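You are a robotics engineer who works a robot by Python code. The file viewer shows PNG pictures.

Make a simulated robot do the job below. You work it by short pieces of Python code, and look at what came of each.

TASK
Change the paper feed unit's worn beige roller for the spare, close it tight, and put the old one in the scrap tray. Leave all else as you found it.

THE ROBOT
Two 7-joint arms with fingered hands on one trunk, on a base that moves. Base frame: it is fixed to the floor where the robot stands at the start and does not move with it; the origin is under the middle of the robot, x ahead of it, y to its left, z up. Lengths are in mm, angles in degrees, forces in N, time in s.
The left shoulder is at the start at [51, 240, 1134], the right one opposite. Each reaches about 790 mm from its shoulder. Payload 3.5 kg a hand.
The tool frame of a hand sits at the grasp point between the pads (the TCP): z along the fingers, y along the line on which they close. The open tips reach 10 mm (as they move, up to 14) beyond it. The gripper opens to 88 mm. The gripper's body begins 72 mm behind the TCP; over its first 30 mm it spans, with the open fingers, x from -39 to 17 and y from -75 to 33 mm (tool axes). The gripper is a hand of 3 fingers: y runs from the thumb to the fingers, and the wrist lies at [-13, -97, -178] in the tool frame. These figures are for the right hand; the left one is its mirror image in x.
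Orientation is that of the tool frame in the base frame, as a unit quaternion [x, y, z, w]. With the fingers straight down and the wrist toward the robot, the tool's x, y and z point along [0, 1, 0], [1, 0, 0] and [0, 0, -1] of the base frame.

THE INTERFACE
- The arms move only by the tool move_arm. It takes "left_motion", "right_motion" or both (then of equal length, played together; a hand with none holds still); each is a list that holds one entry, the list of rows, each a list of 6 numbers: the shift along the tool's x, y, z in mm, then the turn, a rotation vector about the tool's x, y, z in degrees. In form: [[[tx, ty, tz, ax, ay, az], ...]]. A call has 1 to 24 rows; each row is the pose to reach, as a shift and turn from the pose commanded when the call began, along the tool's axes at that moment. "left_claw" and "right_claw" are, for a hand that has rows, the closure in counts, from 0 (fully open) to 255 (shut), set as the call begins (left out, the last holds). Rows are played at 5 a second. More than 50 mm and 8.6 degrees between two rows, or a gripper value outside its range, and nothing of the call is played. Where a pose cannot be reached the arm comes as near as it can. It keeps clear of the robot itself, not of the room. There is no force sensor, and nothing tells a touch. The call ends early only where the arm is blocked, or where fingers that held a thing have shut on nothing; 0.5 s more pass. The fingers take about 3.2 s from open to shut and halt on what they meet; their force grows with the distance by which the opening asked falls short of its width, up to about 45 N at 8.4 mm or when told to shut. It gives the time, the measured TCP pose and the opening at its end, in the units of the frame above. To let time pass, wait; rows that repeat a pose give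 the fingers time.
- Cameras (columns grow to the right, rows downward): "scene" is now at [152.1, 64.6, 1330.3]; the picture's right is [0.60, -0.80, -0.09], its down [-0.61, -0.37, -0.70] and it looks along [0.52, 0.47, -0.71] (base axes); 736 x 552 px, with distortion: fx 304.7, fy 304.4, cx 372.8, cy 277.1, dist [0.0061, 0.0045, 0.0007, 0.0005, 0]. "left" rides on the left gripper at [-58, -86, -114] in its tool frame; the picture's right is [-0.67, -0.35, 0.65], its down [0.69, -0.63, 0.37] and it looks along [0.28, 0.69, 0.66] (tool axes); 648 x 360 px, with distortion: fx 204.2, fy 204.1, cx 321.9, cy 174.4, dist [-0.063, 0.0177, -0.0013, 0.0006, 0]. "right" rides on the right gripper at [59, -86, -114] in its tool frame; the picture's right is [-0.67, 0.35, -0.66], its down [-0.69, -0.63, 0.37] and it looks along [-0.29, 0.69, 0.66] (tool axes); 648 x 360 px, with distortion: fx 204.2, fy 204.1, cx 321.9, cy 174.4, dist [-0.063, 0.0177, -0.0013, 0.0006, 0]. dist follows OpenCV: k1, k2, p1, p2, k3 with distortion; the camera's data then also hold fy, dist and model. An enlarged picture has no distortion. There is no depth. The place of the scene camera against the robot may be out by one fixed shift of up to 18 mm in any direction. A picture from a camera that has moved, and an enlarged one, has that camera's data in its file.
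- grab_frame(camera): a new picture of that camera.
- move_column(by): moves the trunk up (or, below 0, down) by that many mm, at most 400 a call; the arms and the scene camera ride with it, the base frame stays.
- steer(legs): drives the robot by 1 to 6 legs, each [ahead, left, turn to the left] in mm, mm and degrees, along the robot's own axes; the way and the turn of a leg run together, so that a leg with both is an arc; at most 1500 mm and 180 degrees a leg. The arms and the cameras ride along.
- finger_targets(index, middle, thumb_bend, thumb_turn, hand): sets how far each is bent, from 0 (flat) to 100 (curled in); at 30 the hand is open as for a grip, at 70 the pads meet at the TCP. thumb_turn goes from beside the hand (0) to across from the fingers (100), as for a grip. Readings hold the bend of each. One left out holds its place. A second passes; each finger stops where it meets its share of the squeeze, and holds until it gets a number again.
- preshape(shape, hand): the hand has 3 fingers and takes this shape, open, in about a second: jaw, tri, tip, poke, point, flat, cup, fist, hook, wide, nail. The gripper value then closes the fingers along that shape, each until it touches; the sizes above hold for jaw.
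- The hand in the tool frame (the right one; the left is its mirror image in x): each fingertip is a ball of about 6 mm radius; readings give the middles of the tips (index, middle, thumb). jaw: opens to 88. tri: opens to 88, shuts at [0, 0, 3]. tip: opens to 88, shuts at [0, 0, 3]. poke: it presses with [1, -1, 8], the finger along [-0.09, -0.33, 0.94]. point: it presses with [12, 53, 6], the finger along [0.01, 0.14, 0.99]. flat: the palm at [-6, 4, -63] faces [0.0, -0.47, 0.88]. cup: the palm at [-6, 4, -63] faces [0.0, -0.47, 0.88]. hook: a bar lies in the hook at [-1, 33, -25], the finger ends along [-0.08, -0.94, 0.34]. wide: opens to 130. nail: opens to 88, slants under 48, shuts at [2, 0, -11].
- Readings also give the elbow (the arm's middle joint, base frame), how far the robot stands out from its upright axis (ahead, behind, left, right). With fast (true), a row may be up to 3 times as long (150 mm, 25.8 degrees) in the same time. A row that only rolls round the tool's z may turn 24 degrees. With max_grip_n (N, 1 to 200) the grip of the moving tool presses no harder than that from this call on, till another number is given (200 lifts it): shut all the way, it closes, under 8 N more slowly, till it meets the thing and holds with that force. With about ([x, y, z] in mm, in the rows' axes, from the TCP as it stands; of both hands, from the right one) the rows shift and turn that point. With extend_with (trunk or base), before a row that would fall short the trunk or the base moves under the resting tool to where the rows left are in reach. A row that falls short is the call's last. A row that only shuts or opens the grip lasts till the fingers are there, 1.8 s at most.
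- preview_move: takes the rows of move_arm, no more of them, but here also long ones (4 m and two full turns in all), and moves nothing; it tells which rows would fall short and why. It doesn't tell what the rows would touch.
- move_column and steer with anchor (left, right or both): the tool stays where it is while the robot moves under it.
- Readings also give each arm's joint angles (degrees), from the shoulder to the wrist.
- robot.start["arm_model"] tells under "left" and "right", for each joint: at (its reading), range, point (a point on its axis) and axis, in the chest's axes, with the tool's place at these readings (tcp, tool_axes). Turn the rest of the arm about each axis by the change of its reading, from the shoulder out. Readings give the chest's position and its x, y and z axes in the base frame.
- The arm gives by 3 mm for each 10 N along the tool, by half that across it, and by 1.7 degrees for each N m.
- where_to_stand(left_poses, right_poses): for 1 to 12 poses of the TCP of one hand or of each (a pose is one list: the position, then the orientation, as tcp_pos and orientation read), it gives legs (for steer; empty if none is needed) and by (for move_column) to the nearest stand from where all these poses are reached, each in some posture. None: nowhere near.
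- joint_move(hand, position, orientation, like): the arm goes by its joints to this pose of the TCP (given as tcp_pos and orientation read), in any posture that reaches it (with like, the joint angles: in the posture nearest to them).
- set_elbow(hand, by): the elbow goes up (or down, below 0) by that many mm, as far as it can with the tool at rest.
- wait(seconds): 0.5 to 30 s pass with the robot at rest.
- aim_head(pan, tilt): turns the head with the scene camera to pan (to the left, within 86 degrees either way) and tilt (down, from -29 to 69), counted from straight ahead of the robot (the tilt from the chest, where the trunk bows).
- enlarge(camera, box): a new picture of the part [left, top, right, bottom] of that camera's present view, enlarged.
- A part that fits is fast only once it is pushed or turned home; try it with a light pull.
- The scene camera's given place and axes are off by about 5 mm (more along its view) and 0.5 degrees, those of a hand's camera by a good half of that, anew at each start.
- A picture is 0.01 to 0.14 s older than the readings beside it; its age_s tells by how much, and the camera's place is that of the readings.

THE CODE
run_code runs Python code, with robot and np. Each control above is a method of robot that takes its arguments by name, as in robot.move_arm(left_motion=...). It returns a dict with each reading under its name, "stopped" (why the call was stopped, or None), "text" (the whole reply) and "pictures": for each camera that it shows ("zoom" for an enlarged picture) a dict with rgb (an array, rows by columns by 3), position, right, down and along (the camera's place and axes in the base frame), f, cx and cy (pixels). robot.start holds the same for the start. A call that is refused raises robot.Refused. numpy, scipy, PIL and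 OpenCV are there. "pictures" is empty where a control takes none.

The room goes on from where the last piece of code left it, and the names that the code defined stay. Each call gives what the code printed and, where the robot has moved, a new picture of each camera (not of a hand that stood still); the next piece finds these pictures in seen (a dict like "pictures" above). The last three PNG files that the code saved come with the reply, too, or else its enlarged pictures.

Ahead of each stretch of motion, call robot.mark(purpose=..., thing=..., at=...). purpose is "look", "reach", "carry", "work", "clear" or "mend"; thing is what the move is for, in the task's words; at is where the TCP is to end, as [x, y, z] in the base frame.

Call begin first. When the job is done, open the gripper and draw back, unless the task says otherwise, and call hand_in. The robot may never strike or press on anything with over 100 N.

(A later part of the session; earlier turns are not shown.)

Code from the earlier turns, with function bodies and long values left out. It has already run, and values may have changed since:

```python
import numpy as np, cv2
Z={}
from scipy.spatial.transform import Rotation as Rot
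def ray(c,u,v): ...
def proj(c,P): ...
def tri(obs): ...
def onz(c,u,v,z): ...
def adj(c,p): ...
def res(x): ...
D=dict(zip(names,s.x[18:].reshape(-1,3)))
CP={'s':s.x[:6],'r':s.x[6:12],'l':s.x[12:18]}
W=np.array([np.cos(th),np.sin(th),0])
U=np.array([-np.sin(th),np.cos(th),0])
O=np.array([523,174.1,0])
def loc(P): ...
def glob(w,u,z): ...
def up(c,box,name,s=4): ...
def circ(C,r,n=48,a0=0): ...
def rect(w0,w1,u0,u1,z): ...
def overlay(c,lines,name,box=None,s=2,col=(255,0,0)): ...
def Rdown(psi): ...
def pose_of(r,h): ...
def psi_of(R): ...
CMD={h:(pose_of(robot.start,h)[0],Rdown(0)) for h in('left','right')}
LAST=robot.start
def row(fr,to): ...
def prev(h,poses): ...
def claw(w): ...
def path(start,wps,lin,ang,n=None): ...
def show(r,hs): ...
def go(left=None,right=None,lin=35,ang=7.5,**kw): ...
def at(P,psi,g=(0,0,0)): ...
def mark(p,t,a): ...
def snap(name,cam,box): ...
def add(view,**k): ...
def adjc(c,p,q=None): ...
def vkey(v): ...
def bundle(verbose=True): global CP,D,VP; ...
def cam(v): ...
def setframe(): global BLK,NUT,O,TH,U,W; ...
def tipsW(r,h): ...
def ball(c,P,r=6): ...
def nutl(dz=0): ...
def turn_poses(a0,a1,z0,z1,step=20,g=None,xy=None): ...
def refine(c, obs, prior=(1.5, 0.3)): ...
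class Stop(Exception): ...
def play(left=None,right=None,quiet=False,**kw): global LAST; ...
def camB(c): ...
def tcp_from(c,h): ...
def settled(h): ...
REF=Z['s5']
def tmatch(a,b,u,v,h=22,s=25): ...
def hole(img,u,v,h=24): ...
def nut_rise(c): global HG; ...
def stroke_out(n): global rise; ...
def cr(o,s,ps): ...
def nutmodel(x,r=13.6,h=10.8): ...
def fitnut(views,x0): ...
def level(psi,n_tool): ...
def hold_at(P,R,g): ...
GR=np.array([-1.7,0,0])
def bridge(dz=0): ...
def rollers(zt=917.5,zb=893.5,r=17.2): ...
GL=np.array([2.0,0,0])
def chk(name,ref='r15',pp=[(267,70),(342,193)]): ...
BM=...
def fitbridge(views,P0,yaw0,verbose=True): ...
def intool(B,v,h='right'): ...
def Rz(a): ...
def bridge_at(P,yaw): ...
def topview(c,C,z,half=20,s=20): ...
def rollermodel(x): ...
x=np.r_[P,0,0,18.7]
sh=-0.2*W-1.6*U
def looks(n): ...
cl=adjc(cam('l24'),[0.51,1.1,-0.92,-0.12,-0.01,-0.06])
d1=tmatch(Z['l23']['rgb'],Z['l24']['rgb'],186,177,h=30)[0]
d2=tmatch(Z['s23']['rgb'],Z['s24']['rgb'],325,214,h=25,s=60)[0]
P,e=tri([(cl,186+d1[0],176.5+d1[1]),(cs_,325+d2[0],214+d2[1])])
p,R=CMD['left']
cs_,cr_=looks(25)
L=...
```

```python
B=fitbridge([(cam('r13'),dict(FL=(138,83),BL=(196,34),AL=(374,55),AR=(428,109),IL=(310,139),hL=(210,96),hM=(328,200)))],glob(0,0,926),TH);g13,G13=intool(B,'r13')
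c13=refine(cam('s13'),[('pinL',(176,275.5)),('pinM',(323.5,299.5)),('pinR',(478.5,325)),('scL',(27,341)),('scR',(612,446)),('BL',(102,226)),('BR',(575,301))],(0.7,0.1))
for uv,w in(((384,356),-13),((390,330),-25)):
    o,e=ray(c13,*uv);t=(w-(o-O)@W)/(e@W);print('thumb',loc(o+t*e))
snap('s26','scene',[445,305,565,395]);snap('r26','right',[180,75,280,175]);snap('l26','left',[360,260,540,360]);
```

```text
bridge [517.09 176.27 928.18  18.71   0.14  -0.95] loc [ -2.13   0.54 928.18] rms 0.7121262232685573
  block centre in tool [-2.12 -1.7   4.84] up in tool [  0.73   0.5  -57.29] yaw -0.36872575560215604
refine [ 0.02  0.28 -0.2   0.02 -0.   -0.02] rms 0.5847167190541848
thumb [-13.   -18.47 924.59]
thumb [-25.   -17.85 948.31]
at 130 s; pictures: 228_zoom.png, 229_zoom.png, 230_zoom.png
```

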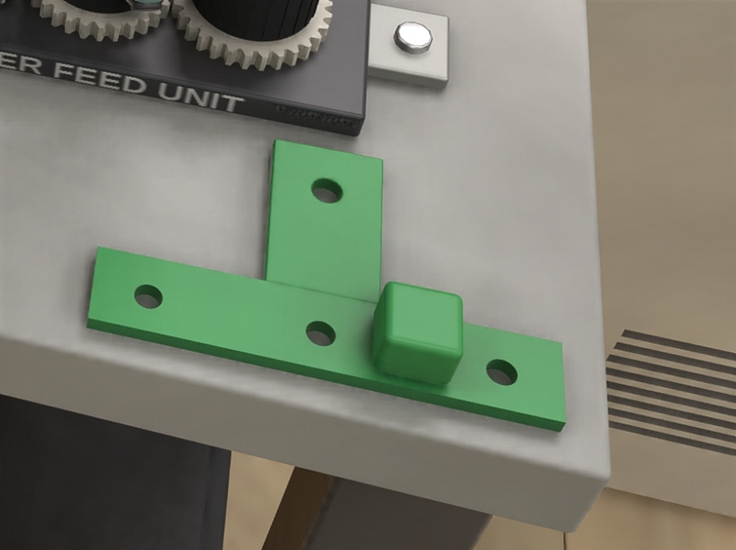

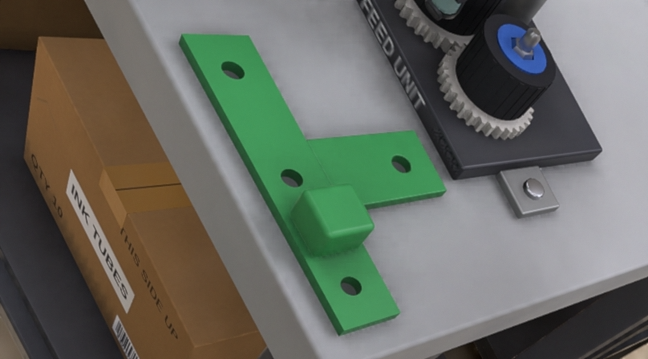

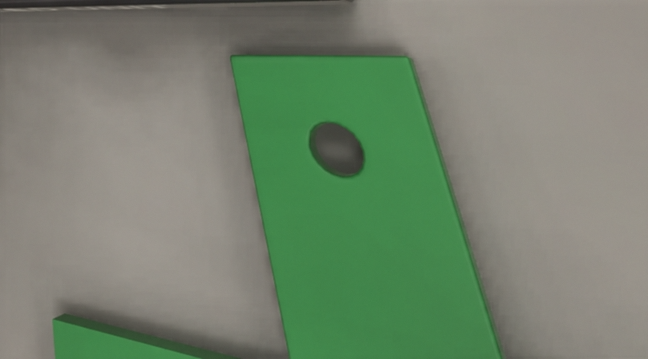

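```python
PARKV=[(cam('s26'),dict(FL=(87.5,318),BL=(97,247),FR=(565.5,422),BR=(563,342),AL=(274,140),AR=(383,158.5),hL=(148.5,296),hM=(320.5,333.3),hR=(501.5,372),hS=(327,190))),
 (cam('r26'),dict(FL=(181,34),BL=(249,36),FR=(344,329),BR=(400,313),AL=(415,130),AR=(446,190),hL=(232.5,70),hM=(291.5,178),hR=(350.5,286),hS=(401,164))),
 (cam('l26'),dict(AL=(231,56),AR=(408,57.5),hS=(336,149.5),BL=(53,319)))]
BPK=fitbridge(PARKV,glob(-96,-66,883),TH)
BK=BPK[0]+BPK[1]@np.array([0,-21,0]);yawB=np.degrees(np.arctan2(BPK[1][1,0],BPK[1][0,0]))
print('block top',loc(tri([(cam('s26'),425,313),(cam('r26'),344,212)])[0]),loc(BK))
NP=tri([(cam('l12'),93.5,153),(cam('r16u'),338,25),(cam('s18'),10.5,5)]);print('nut',NP);NP=NP[0]
LW=at([NP[0],NP[1],962],12,GL)
mark('clear','spare roller',LW[0])
p,R=CMD['left']
ps=[(p,R),(p+[0,0,12],R),(p+[0,0,32],R),(p+[0,3,52],R)]
ps+=path(ps[-1],[LW],32,7,6)
play(left=ps,left_claw=claw(42))
ER=np.array([-0.4,-1.65,1.5])
mark('reach','green bridge',BK+[0,0,15])
go(right=[at(BK+[0,0,45]-ER,yawB,GR)],lin=28,ang=6);q,Q=settled('right');print('block in tool',Q.T@(BK-q))
snap('r27','right',[215,150,345,280]);snap('s27','scene',[445,305,565,395]);
```

```text
bridge [450.51  82.14 880.08  19.34   0.26   0.11] loc [-95.34 -67.32 880.08] rms 1.759331135612684
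block top [-91.91 -88.88 892.77] [-95.1  -88.32 880.04]
nut (array([574.66, 338.73, 896.47]), array([0.05, 0.06, 0.09]))
t 133.4 stopped None
left tcp [575.  336.6 962.1] loc [104.06 133.89 962.1 ] psi 12.2 z [ -0.11   0.23 -57.3 ] err [-0.07 -0.17  0.1 ] w 42.4 tips [[-5.0, 26.5, 4.1], [9.3, 26.7, 3.1], [-0.3, -27.5, 3.3]] q [81.6, 81.9, -74.2, 104.1, 82.7, -71.7, 83.3]
t 135.0 stopped None
right tcp [456.1  64.3 924. ] loc [-95.76 -86.01 924.  ] psi 19.5 z [  0.25  -0.04 -57.3 ] err [-1.21 -1.28  0.46] w 35.4 tips [[4.6, 21.8, 2.6], [-9.3, 22.9, 3.5], [0.1, -23.9, 2.6]] q [105.5, 31.2, -92.1, 109.9, -149.0, 80.6, -109.2]
right settled [456.49  63.62 924.75] err [-0.82 -1.96  1.21] rot err [ 0.1  -0.23  0.29]
block in tool [-1.56  0.3  44.72]
at 135 s; pictures: scene, right, left, 234_zoom.png, 235_zoom.png
```

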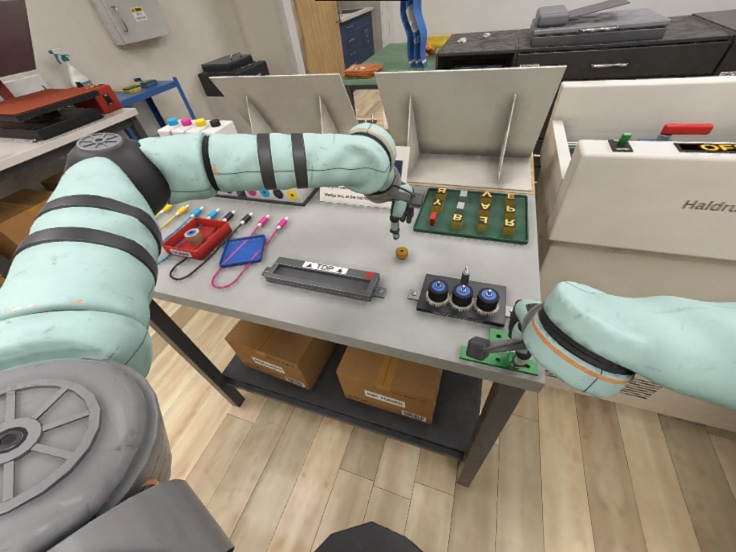

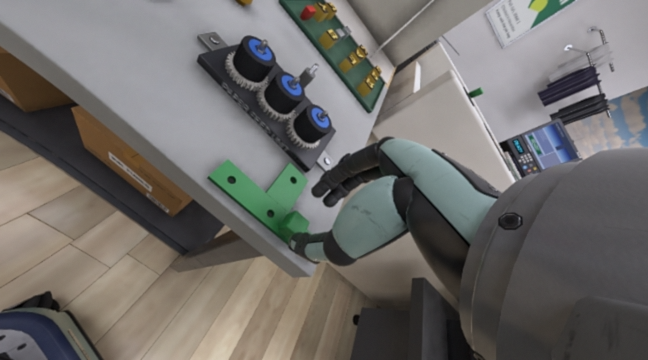

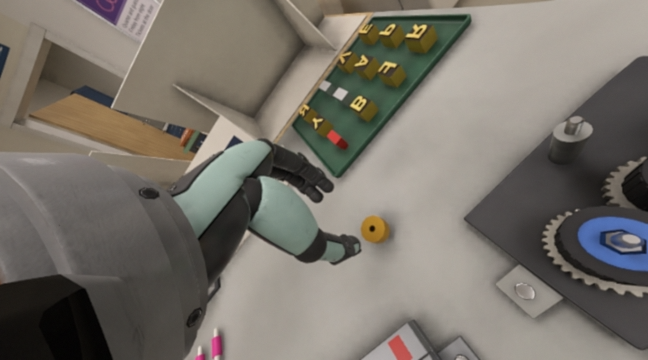

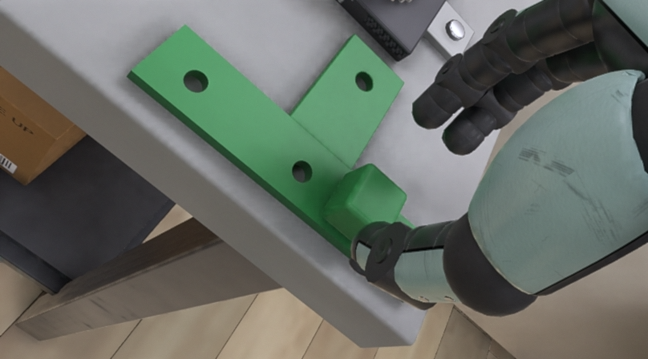

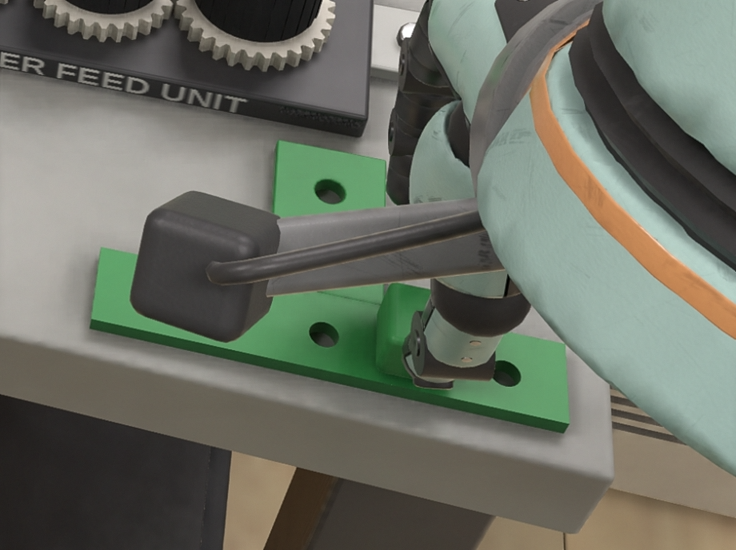

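```python
ob27=dict(FL=(130,70),BL=(186,25),AL=(355,34),AR=(404,81),IL=(291,115),IR=(353,168),hL=(195.5,81),hM=(302,171.3),hS=(364,81))
B=fitbridge([(cam('r27'),ob27)],glob(-96,-66,883),TH);g27,G27=intool(B,'r27')
ob12=dict(FL=(205.5,45),BL=(241,15.5),AL=(351,22.5),AR=(384,54),IL=(308.5,75),hL=(248,51.5),hM=(317,110.5),hS=(358.5,52.5))
B=fitbridge([(cam('r12'),ob12)],glob(0,0,926),TH);intool(B,'r12')
def toolpt(v,uv,z):
    p,R=tcp_from(Z[v],'right');o,e=ray(adjc(Z[v],CP['r']),*uv);o=R.T@(o-p);e=R.T@e;return o+e*(z-o[2])/e[2]
for z in(42,44,46,48): print(z,'r27',[toolpt('r27',ob27[k],z)[:2] for k in('hL','hM','hS','FL','AR')])
for z in(46,48,50): print(z,'r12',[toolpt('r12',ob12[k],z)[:2] for k in('hL','hM','hS','FL','AR')])
for z in(13,15): print(z,'r13',[toolpt('r13',uv,z)[:2] for uv in((210,96),(328,200),(138,83),(428,109))])
B=fitbridge([(cam('r27'),ob27)]+PARKV,glob(-96,-66,883),TH)
```

```text
bridge [448.33  81.18 882.81  19.09   0.86  -1.07] loc [-97.72 -67.53 882.81] rms 1.4247122399941061
  block centre in tool [-1.58 -2.01 33.54] up in tool [  1.08   1.11 -57.28] yaw -0.5457927879922454
bridge [519.19 176.25 927.22  18.56   0.62   0.18] loc [ -0.15  -0.15 927.22] rms 0.3793845012344688
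  block centre in tool [ 0.05 -0.03 39.78] up in tool [ -0.32   0.94 -57.29] yaw -0.47198092390345336
42 r27 [array([61.09, -2.81]), array([19.23, -2.94]), array([19.12, 40.75]), array([ 75.15, -12.8 ]), array([ 5.69, 54.7 ])]
44 r27 [array([61.09, -1.72]), array([18.68, -1.86]), array([18.57, 42.4 ]), array([ 75.33, -11.85]), array([ 4.97, 56.52])]
46 r27 [array([61.08, -0.64]), array([18.13, -0.78]), array([18.02, 44.05]), array([ 75.51, -10.9 ]), array([ 4.24, 58.35])]
48 r27 [array([61.08,  0.44]), array([17.58,  0.3 ]), array([17.48, 45.69]), array([75.69, -9.94]), array([ 3.52, 60.18])]
46 r12 [array([62.94, -0.4 ]), array([21.28, -0.72]), array([20.91, 42.92]), array([ 76.7 , -10.63]), array([ 7.52, 55.54])]
48 r12 [array([62.96,  0.69]), array([20.77,  0.36]), array([20.4 , 44.55]), array([76.89, -9.67]), array([ 6.84, 57.33])]
50 r12 [array([62.98,  1.77]), array([20.26,  1.45]), array([19.88, 46.18]), array([77.09, -8.72]), array([ 6.16, 59.12])]
13 r13 [array([60.76, -2.08]), array([18.69, -1.71]), array([ 74.37, -12.75]), array([ 4.74, 55.22])]
15 r13 [array([60.75, -0.73]), array([18.01, -0.36]), array([ 74.58, -11.58]), array([ 3.83, 57.47])]
bridge [450.45  82.02 879.85  19.39  -0.19  -0.11] loc [-95.44 -67.42 879.85] rms 2.0564049630247636
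at 135 s; pictures: none, as the robot has not moved
```

```python
p,R=CMD['right'];d=R@np.array([-0.65,-1.3,28.0])
play(right=[(p+d*[1,1,.45],R),(p+d*[1,1,.8],R),(p+d,R)],quiet=True)
play(right=[CMD['right']],right_claw=255,max_grip_n=10)
snap('r28','right',[215,130,365,260]);snap('r28b','right',[280,175,350,255]);snap('s28','scene',[445,305,565,395]);
```

```text
t 138.5 stopped None
right tcp [456.1  63.2 897. ] loc [-96.11 -87.05 897.  ] psi 19.5 z [  0.16   0.03 -57.3 ] err [-0.19 -1.34  1.46] w 14.9 tips [[4.9, 10.1, 2.9], [-10.6, 11.3, 3.8], [0.1, -15.6, 1.5]] q [102.9, 29.9, -94.3, 109.2, -152.6, 79.3, -106.9]
at 139 s; pictures: scene, right, 239_zoom.png, 240_zoom.png, 241_zoom.png
```

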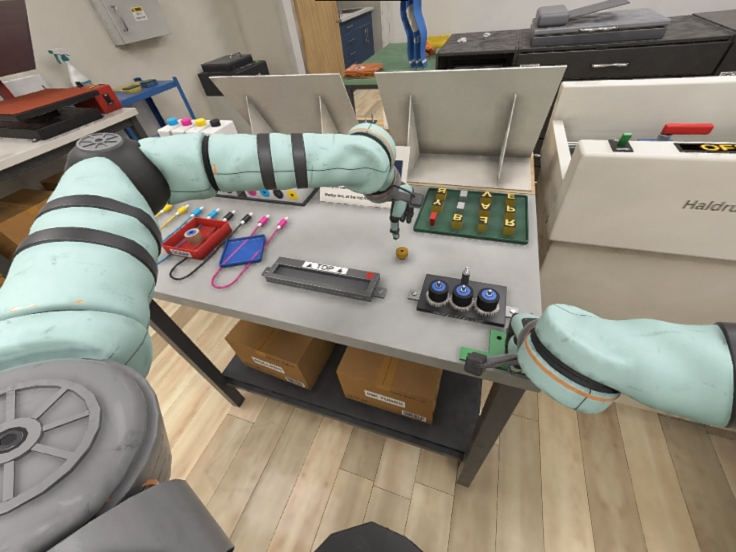

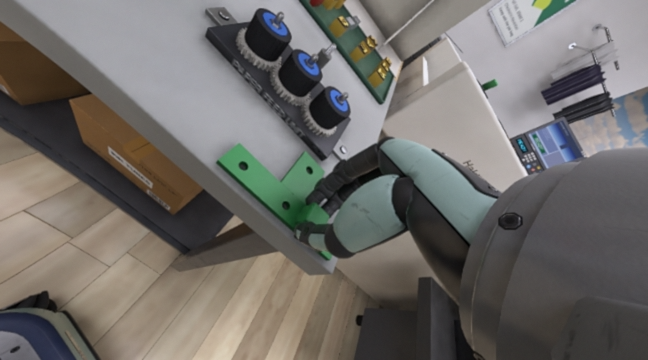

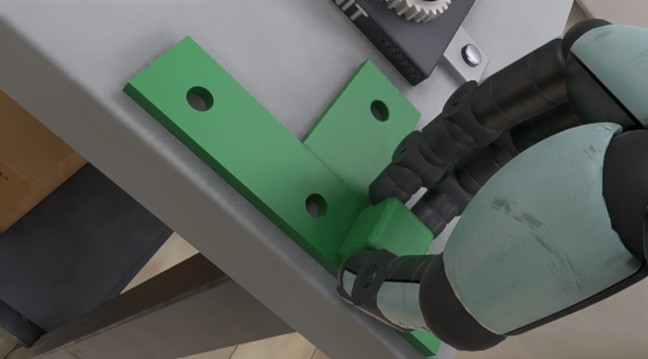

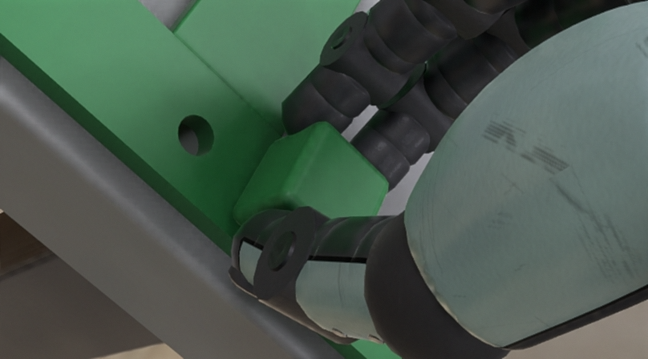

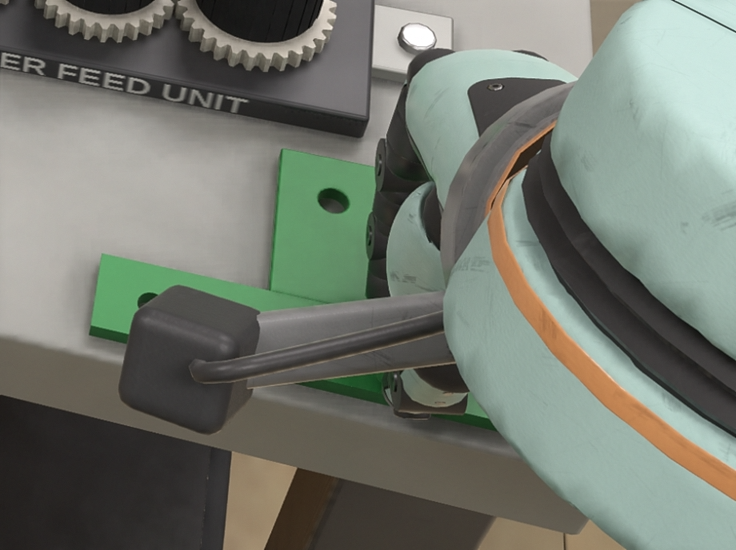

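```python
ob28=dict(FL=(128,82),BL=(188,36),AL=(368,59),AR=(421,115),IL=(302,141),hL=(200,98.5),hM=(316,205),hS=(379.5,110.5))
for z in(13,15): print(z,[toolpt('r28',ob28[k],z)[:2] for k in('hL','hM','hS')])
gB=np.array([20.3,-2.2,14.3])
hov=at(glob(0,0,944)-ER,TH+0.2,gB)
mark('carry','green bridge back onto the pins',at(glob(0,0,926),TH,gB)[0])
p,R=CMD['right']
ps=[(p+[0,0,5],R),(p+[0,0,18],R),(p+[0,0,38],R)]
m1=(p+(hov[0]-p)*[.12,.12,0]+[0,0,58],R);m2=(p+(hov[0]-p)*[.35,.35,1]+[0,0,7],hov[1]);m3=(p+(hov[0]-p)*[.9,.9,1]+[0,0,5],hov[1])
ps+=[m1,m2]+path(m2,[m3],20,5,3)+[hov]
play(right=ps)
snap('r29','right',[215,130,365,260]);snap('l29','left',[500,20,648,260]);snap('s29','scene',[410,235,534,328]);
```

```text
13 [array([62.05, -4.62]), array([20.88, -5.49]), array([19.91, 37.45])]
15 [array([62.06, -3.32]), array([20.23, -4.2 ]), array([19.24, 39.42])]
t 140.8 stopped None
right tcp [526.9 157.4 958.9] loc [  1.12 -20.47 958.9 ] psi 19.1 z [  0.09  -0.07 -57.3 ] err [-1.43 -2.19  2.1 ] w 14.0 tips [[4.2, 10.3, 2.5], [-10.6, 11.3, 3.8], [0.1, -15.2, 1.5]] q [109.3, 14.4, -87.4, 76.4, -135.7, 75.6, -125.6]
at 141 s; pictures: scene, right, 244_zoom.png, 245_zoom.png, 246_zoom.png
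```

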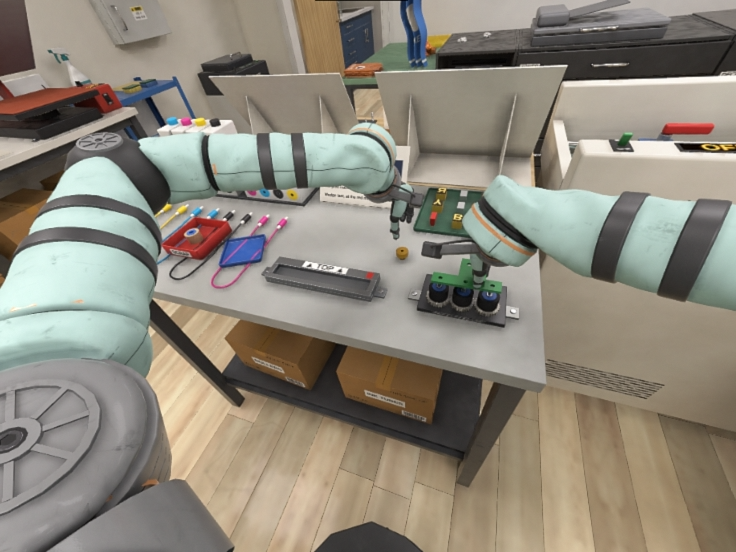

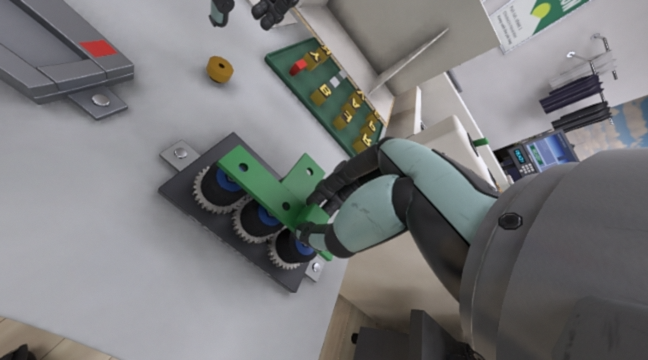

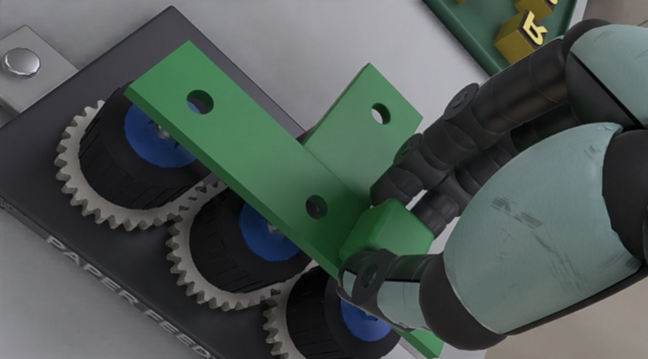

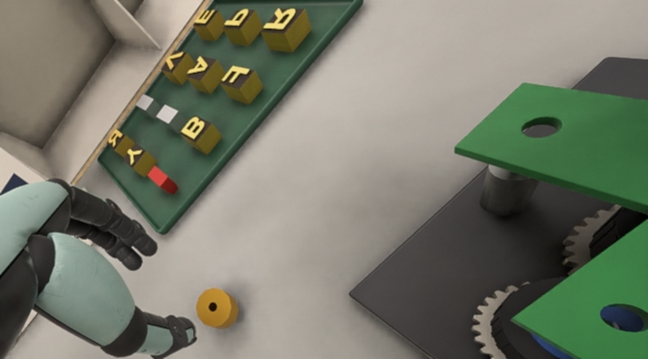

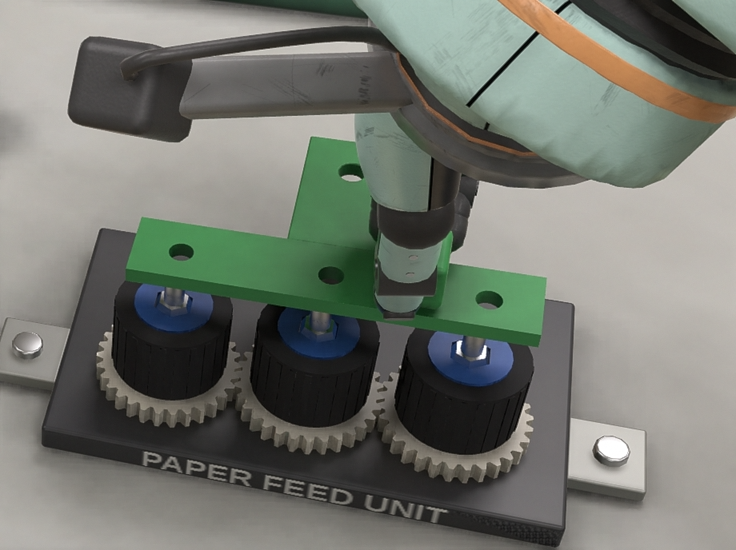

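```python
snap('r29w','right',[150,120,350,300])
print(proj(cam('r29w'),[D[k] for k in('scL','scR','FL','FR','BL')]))
print(proj(cam('l29'),[D[k] for k in('BL','BR')]))
up(Z['r29w'],(120,0,480,359),'a.png',4)
```

```text
[[194.1   66.75]
 [458.64 286.7 ]
 [148.57 137.07]
 [418.36 336.81]
 [298.65  27.6 ]]
[[352.45 294.58]
 [611.77  55.95]]
at 141 s; pictures: a.png
```

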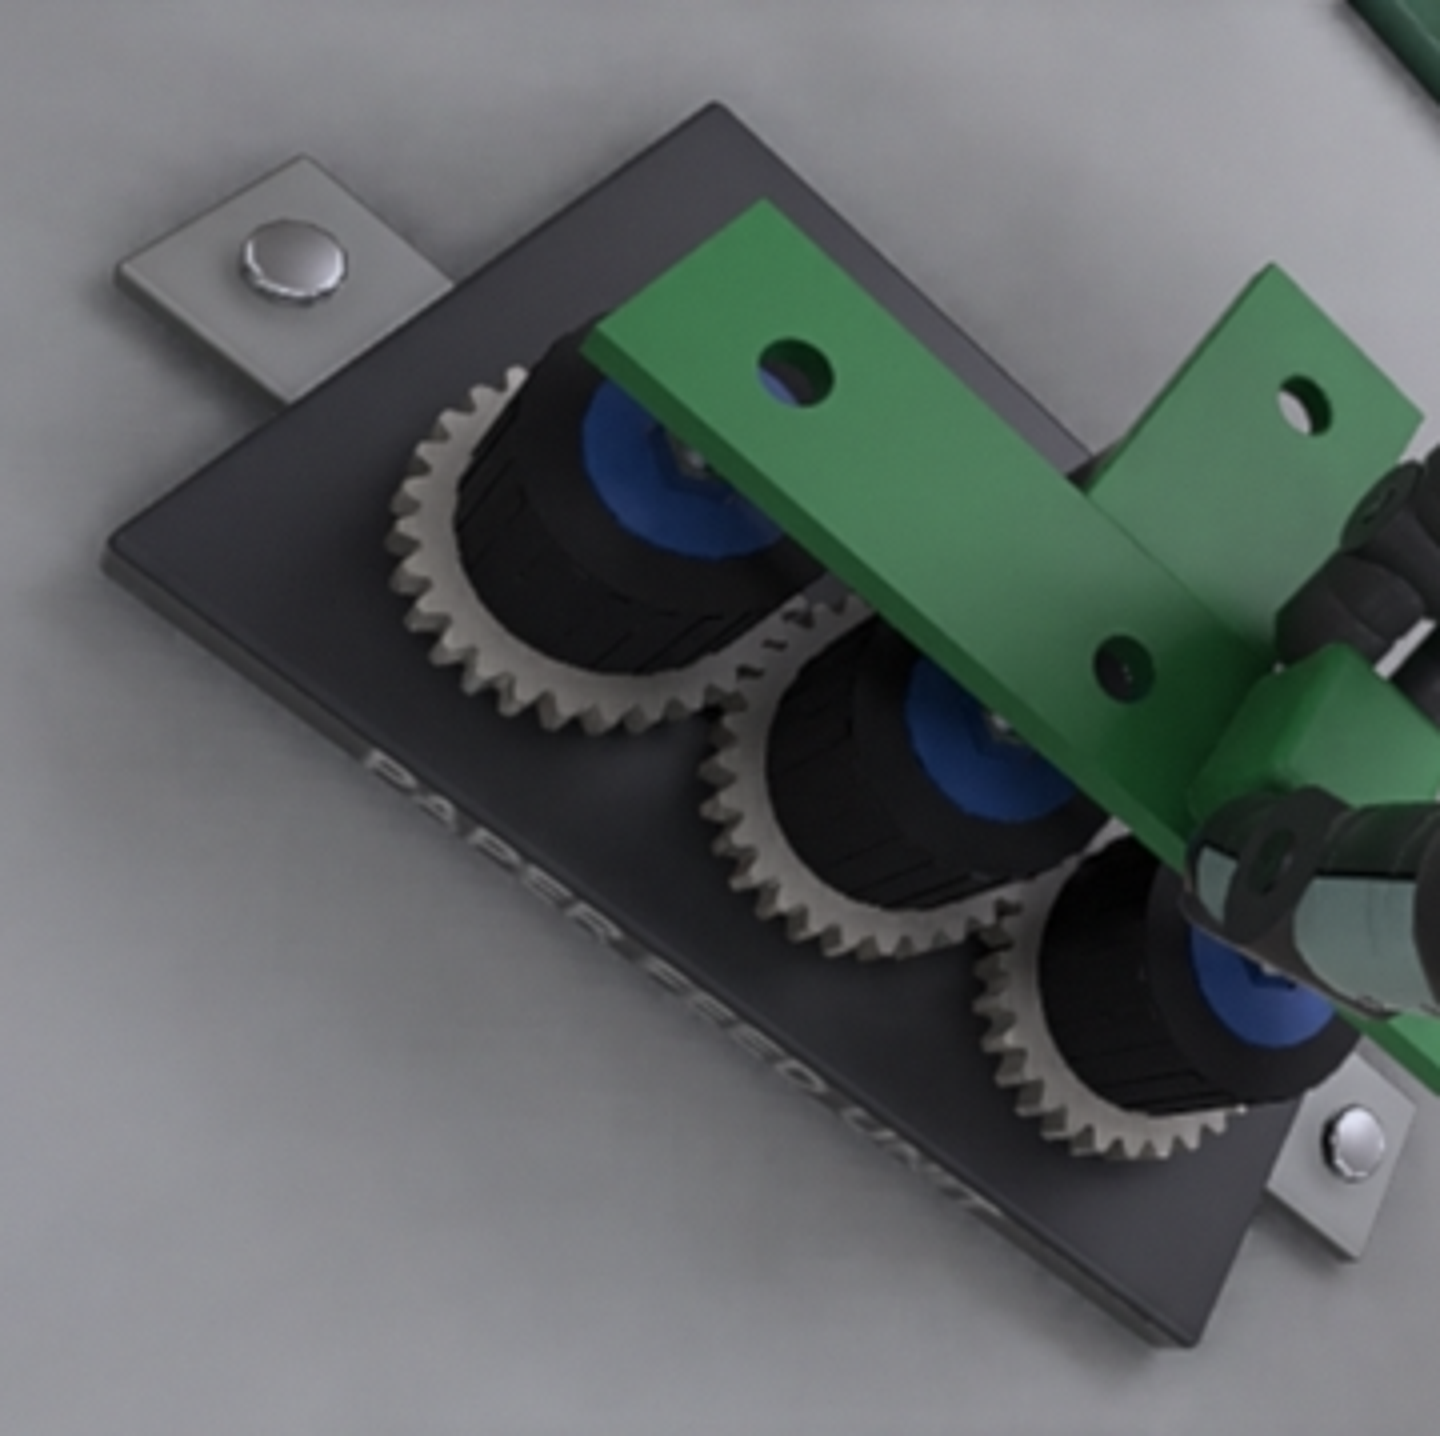

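```python
f=lambda x,y:cr((120,0),4,[(x,y)])[0]
cw=refine(cam('r29w'),[('scL',f(296,258)),('scR',f(1358,1141)),('FL',f(110,543)),('FR',f(1194,1343)),('BL',f(717,101))],(1,0.1))
cs_=refine(cam('s29'),[('scL',(27,344)),('scR',(611,450)),('BL',(101.5,229)),('BR',(574,304)),('FL',(42,428.5)),('FR',(563,530))],(1,0.1))
cl=refine(cam('l29'),[('BL',(349,294)),('BR',(607,57.5))],(1,0.1))
V=[(cw,dict(FL=f(598,326),BL=f(766,197),AL=f(1272,262),AR=f(1424,417),IL=f(1089,494),hL=f(796,373),hM=f(1124,669),hS=f(1305,405))),
(cs_,dict(FL=(127,269),BL=(142,217),FR=(541,335.5),BR=(546,279),AL=(311,137),IL=(289,238),hL=(181,252),hM=(330.5,275),hR=(489,300),hS=(351,172.5))),
(cl,dict(AL=(455,147),AR=(525,82),BL=(511,319),hS=(542,127),hL=(627,318)))]
B=fitbridge(V,glob(0,0,944),TH);fitbridge(V[:2],glob(0,0,944),TH)
print([loc(B[0]+B[1]@np.array(BM[k])) for k in('hL','hM','hR','hS')],TH)
```

```text
refine [-0.14  0.79  0.64 -0.06 -0.   -0.01] rms 0.42115893457509795
refine [ 0.57 -0.39  0.62 -0.03 -0.03 -0.06] rms 0.5539082648448131
refine [ 0.92 -0.01 -0.71 -0.03  0.03 -0.04] rms 0.34141431877645256
bridge [518.26 175.16 943.38  17.09   0.94  -1.83] loc [ -1.39  -0.88 943.38] rms 1.3303530440637443
bridge [519.   175.4  942.52  17.16   0.88  -1.85] loc [ -0.61  -0.89 942.52] rms 0.9887403098637935
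[array([ -0.25,  41.08, 942.04]), array([ -1.39,  -0.88, 943.38]), array([ -2.53, -42.85, 944.72]), array([ 42.59,  -2.1 , 942.66])] 18.672113217963208
at 141 s; pictures: none, as the robot has not moved
```

```python
Bc=np.array([518.65,175.3,942.9]);dR=Rz(TH)@B[1].T
p,R=CMD['right'];pa=p+ER
def bpose(z): return (glob(0,0,z)+dR@(pa-Bc)-ER,dR@R)
play(right=[bpose(z) for z in(940,938,936,934,932,930,928,926.5,925)])
snap('r30','right',[215,130,365,260]);snap('l30','left',[500,20,648,260]);snap('s30','scene',[410,235,534,328]);
```

```text
t 143.0 stopped None
right tcp [529.4 158.7 940.6] loc [  3.9  -20.04 940.6 ] psi 20.6 z [  0.54   1.99 -57.26] err [ 0.04 -1.75  2.27] w 14.9 tips [[4.2, 10.3, 2.5], [-10.6, 11.3, 3.8], [0.1, -15.2, 1.5]] q [106.4, 14.8, -87.7, 77.4, -138.2, 71.9, -123.2]
at 143 s; pictures: scene, right, 250_zoom.png, 251_zoom.png, 252_zoom.png
```

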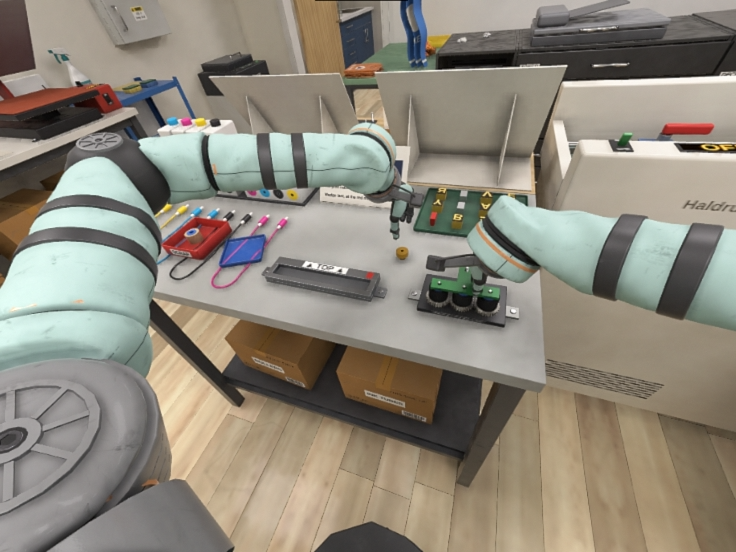

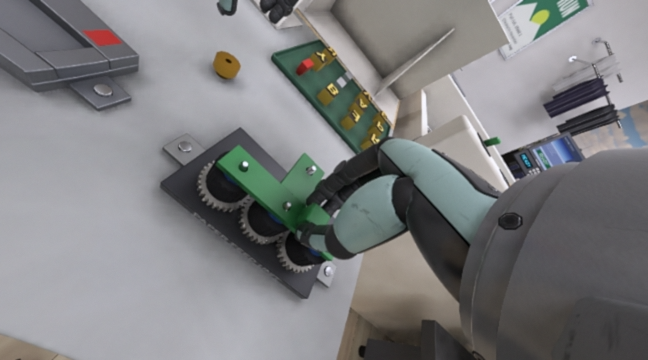

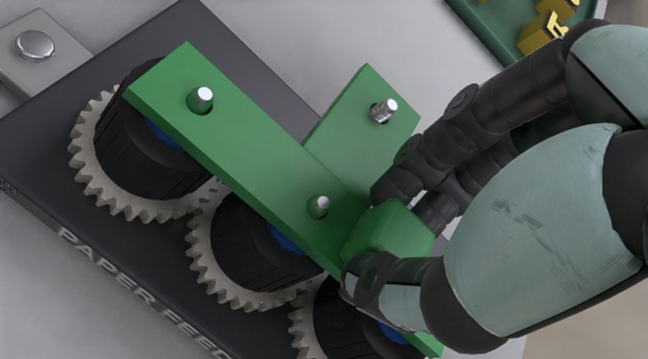

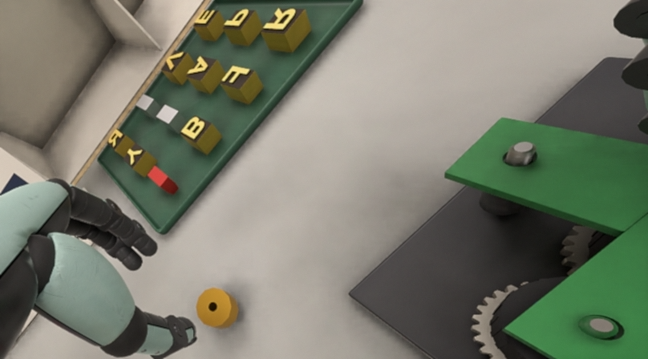

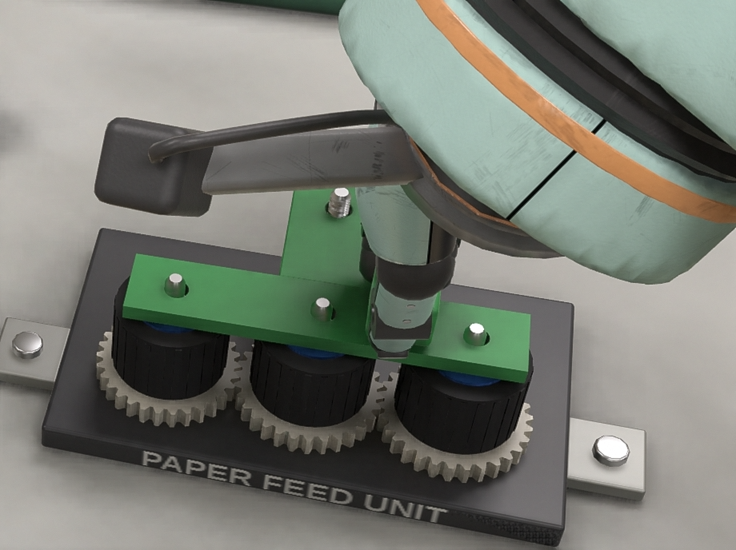

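```python
RH=at([460,-70,1020],40)
mark('clear','green bridge',RH[0])
p,R=CMD['right']
ps=[(p,R),(p+[0,0,10],R),(p+[0,0,28],R),(p+[-6,-20,48],Rdown(23))]
ps+=path(ps[-1],[RH],35,6,7)
play(right=ps,right_claw=claw(40),quiet=True)
snap('s31','scene',[410,235,534,328])
d=np.median([tmatch(REF['rgb'],Z['s31']['rgb'],u,v)[0] for u,v in[(95,232),(566,304),(290,485),(603,447)]],0)
print('bridge vs start (px)',[tmatch(REF['rgb'],Z['s31']['rgb'],u,v,h=12,s=12)[0]-d for u,v in[(127,251),(521,313),(515,375),(430,265)]])
mark('reach','thumb nut',NP)
GL=np.array([2.2,0,0])
play(left=[at([NP[0],NP[1],z],12,GL) for z in(945,928,918)],quiet=True);q,Q=settled('left');print('nut in tool',Q.T@(NP-q))
snap('l31','left',[290,165,380,255]);snap('s31n','scene',[340,205,464,298]);
```

```text
bridge vs start (px) [array([1.76, 1.74]), array([ 2.29, -1.3 ]), array([ 1.66, -1.67]), array([ 3.01, -0.58])]
left settled [575.52 336.34 919.3 ] err [ 0.41 -0.24  1.3 ] rot err [ 0.25 -0.06  0.3 ]
nut in tool [ 2.43 -0.38 22.84]
at 148 s; pictures: scene, right, left, 255_zoom.png, 258_zoom.png, 259_zoom.png
```

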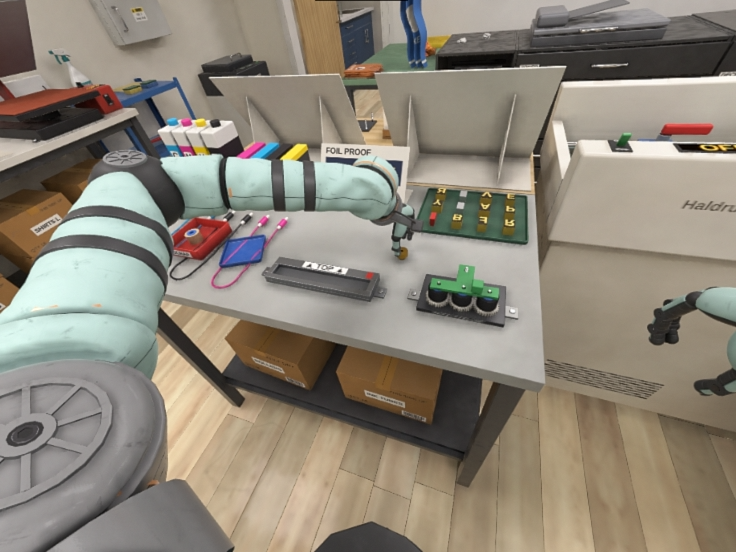

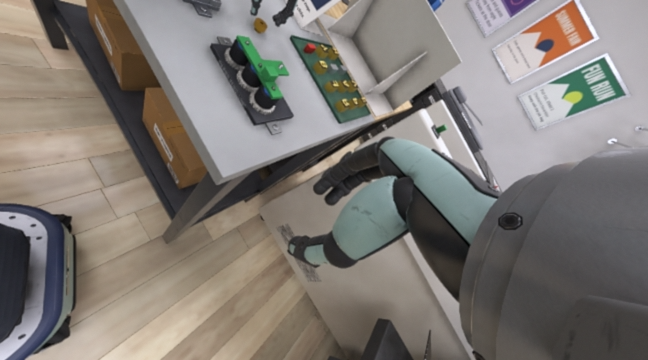

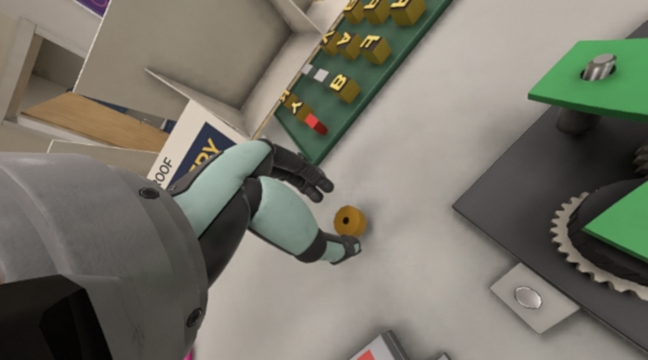

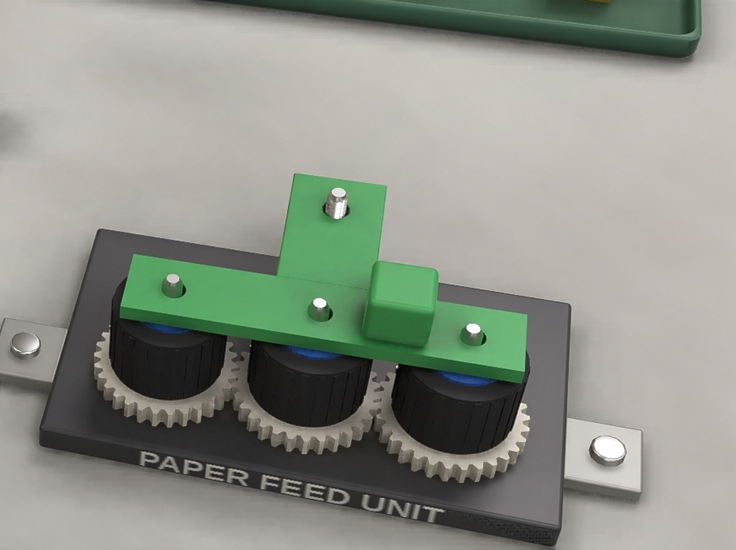

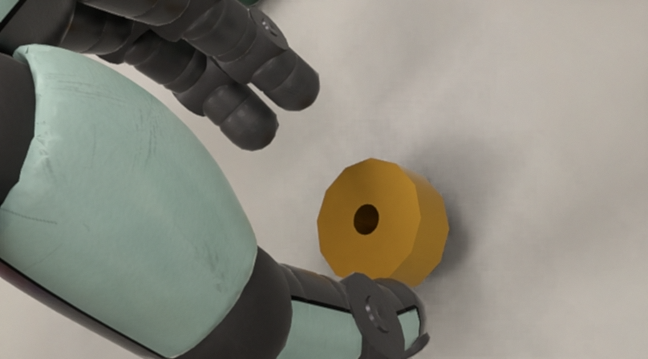

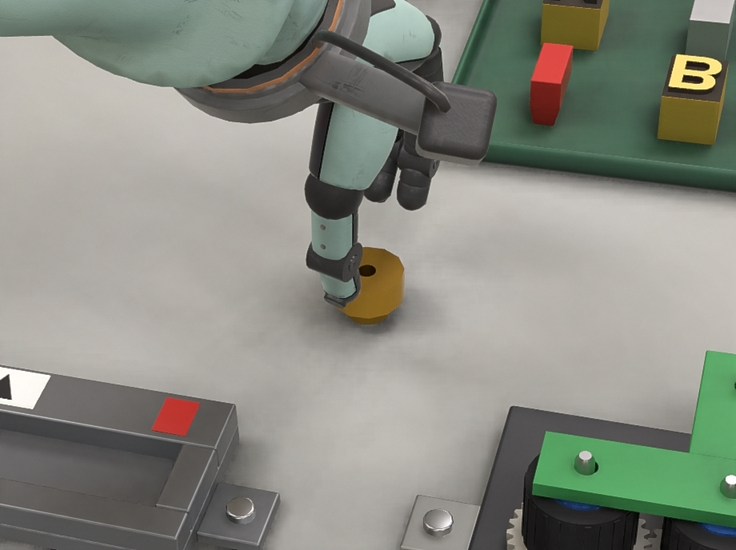

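```python
def toolL(v,uv,z):
    p,R=tcp_from(Z[v],'left');o,e=ray(adjc(Z[v],CP['l']),*uv);o=R.T@(o-p);e=R.T@e;return o+e*(z-o[2])/e[2]
for z in(21,23,25): print('now',toolL('l31',(366.5,219.5),z))
for v,uv,z in(('l3b',(288,190),-2.3),('l6',(295.5,184),-2.5),('l7',(299.5,182),-2.8),('l9',(296,183.5),-2),('l10',(326,174),1.3),('l19',(307,188),-3.8),('l23',(186,176.5),-3)): print(v,toolL(v,uv,z))
print(tri([(cam('l31'),366.5,219.5),(cam('s31n'),367,270)]))
for uv in[(372,158),(398,164),(416,187),(420,221),(411,255),(318,218),(326,188),(347,166)]:
    P=onz(cam('l31'),*uv,896.5)-onz(cam('l31'),366.5,219.5,896.5);print(round(np.linalg.norm(P),2),round(np.degrees(np.arctan2(P[1],P[0]))%30,1),end=' | ')
```

```text
now [ 1.54 -1.27 21.  ]
now [ 2.42 -0.03 23.  ]
now [ 3.3   1.21 25.  ]
l3b [ 2.71  0.52 -2.3 ]
l6 [ 0.58  0.2  -2.5 ]
l7 [-0.53 -0.34 -2.8 ]
l9 [ 0.68  0.58 -2.  ]
l10 [-4.3  -0.15  1.3 ]
l19 [ 2.42  0.06 -3.8 ]
l23 [ 3.47 -1.09 -3.  ]
(array([574.35, 338.2 , 897.57]), array([0.11, 0.11]))
13.37 4.3 | 13.53 3.8 | 13.43 3.5 | 13.2 2.5 | 13.64 2.7 | 13.28 2.4 | 13.91 3.3 | 13.65 3.3 |
at 148 s; pictures: none, as the robot has not moved
```

```python
NPg=NP+Rdown(12)@np.array([-0.1,-0.2,0])
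play(left=[at([NPg[0],NPg[1],z],a,GL) for z,a in((907,17),(899,18),(895.2,18))],quiet=True)
play(left=[CMD['left']],left_claw=255,max_grip_n=10)
snap('l32','left',[290,165,380,255])
ST=D['stud'].copy();ST[:2]=(D['stud'][:2]+D['nut'][:2])/2
w=LAST['left_grip_width']
if 17<w<25:
    mark('carry','thumb nut onto its stud',[ST[0],ST[1],948])
    p,R=CMD['left']
    ps=[(p+[0,0,6],R),(p+[0,0,20],R),(p+[0,-8,42],Rdown(21))]
    ps+=path(ps[-1],[at(glob(85,85,962),32,GL),at(glob(47,8,964),53,GL)],28,6,6)+[at([ST[0],ST[1],958],55,GL)]
    play(left=ps)
    snap('l33','left',[290,165,380,255]);snap('s33','scene',[410,235,534,328]);snap('r33','right',[250,35,320,95])
```

```text
t 151.2 stopped None
left tcp [576.  335.  895.8] loc [104.49 132.06 895.8 ] psi 18.1 z [ -0.19   0.13 -57.3 ] err [ 0.84 -1.5   0.6 ] w 17.6 tips [[-5.0, 11.5, 2.5], [8.8, 14.8, 3.1], [-0.1, -17.5, 1.9]] q [75.2, 76.6, -76.2, 102.3, 72.2, -70.8, 94.8]
t 154.2 stopped None
left tcp [562.3 189.6 958.5] loc [ 44.96  -1.3  958.5 ] psi 54.8 z [  0.1    0.33 -57.3 ] err [-0.29  0.38  0.5 ] w 18.3 tips [[-4.9, 9.8, 2.7], [10.4, 15.5, 3.4], [1.4, -18.3, 1.0]] q [99.7, 51.4, -87.9, 97.7, 107.2, -119.8, 162.8]
at 154 s; pictures: scene, left, 265_zoom.png, 266_zoom.png, 267_zoom.png
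```

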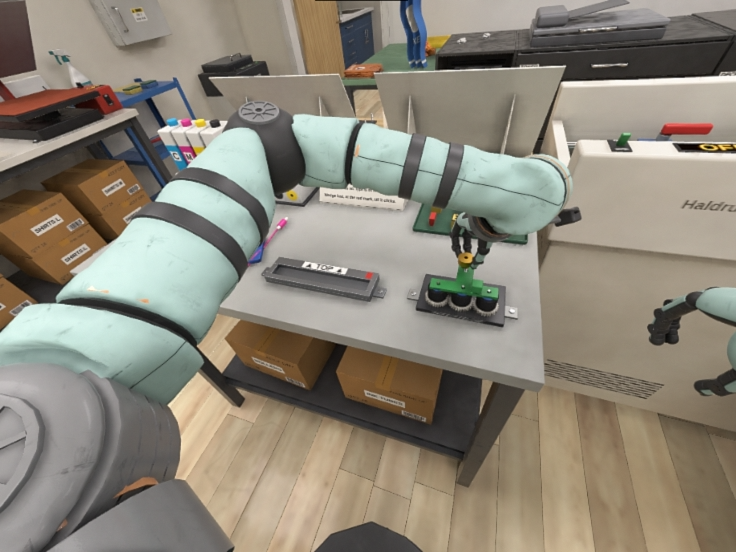

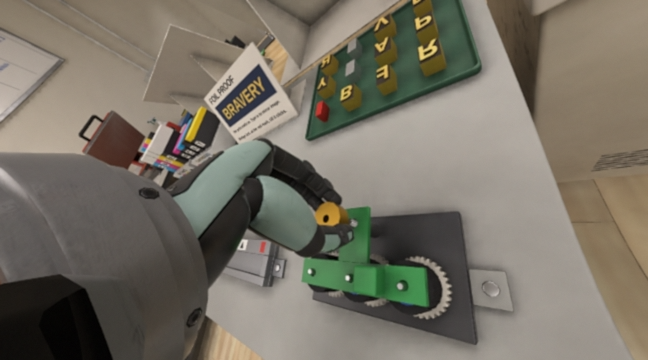

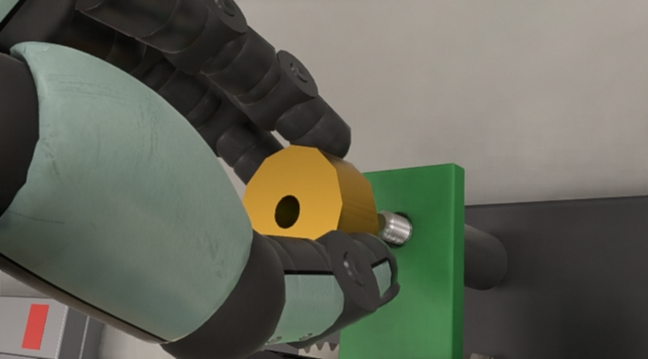

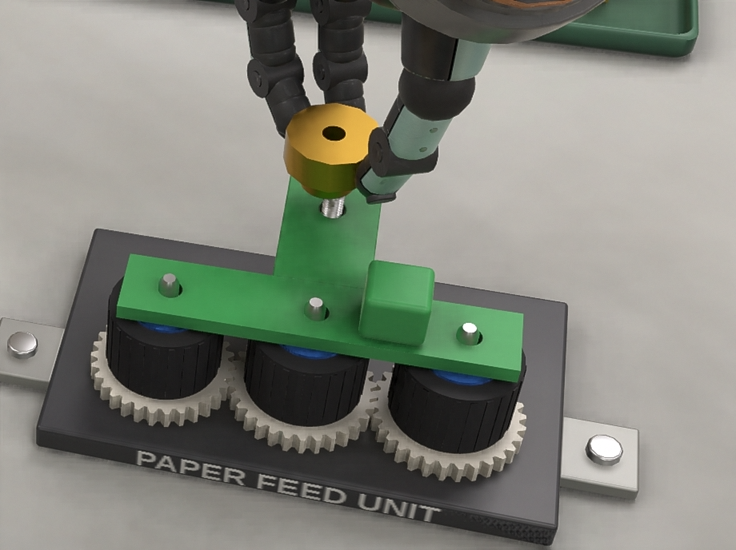

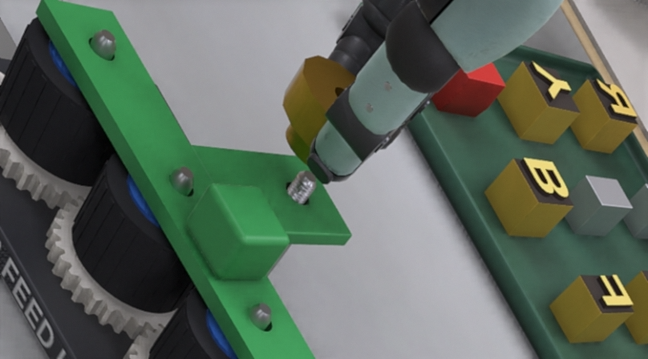

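```python
up(Z['l33'],(230,130,430,260),'a.png',6);up(Z['s33'],(270,90,410,230),'b.png',7);up(Z['r33'],(270,45,380,215),'c.png',6)
```

```text
at 154 s; pictures: a.png, b.png, c.png
```

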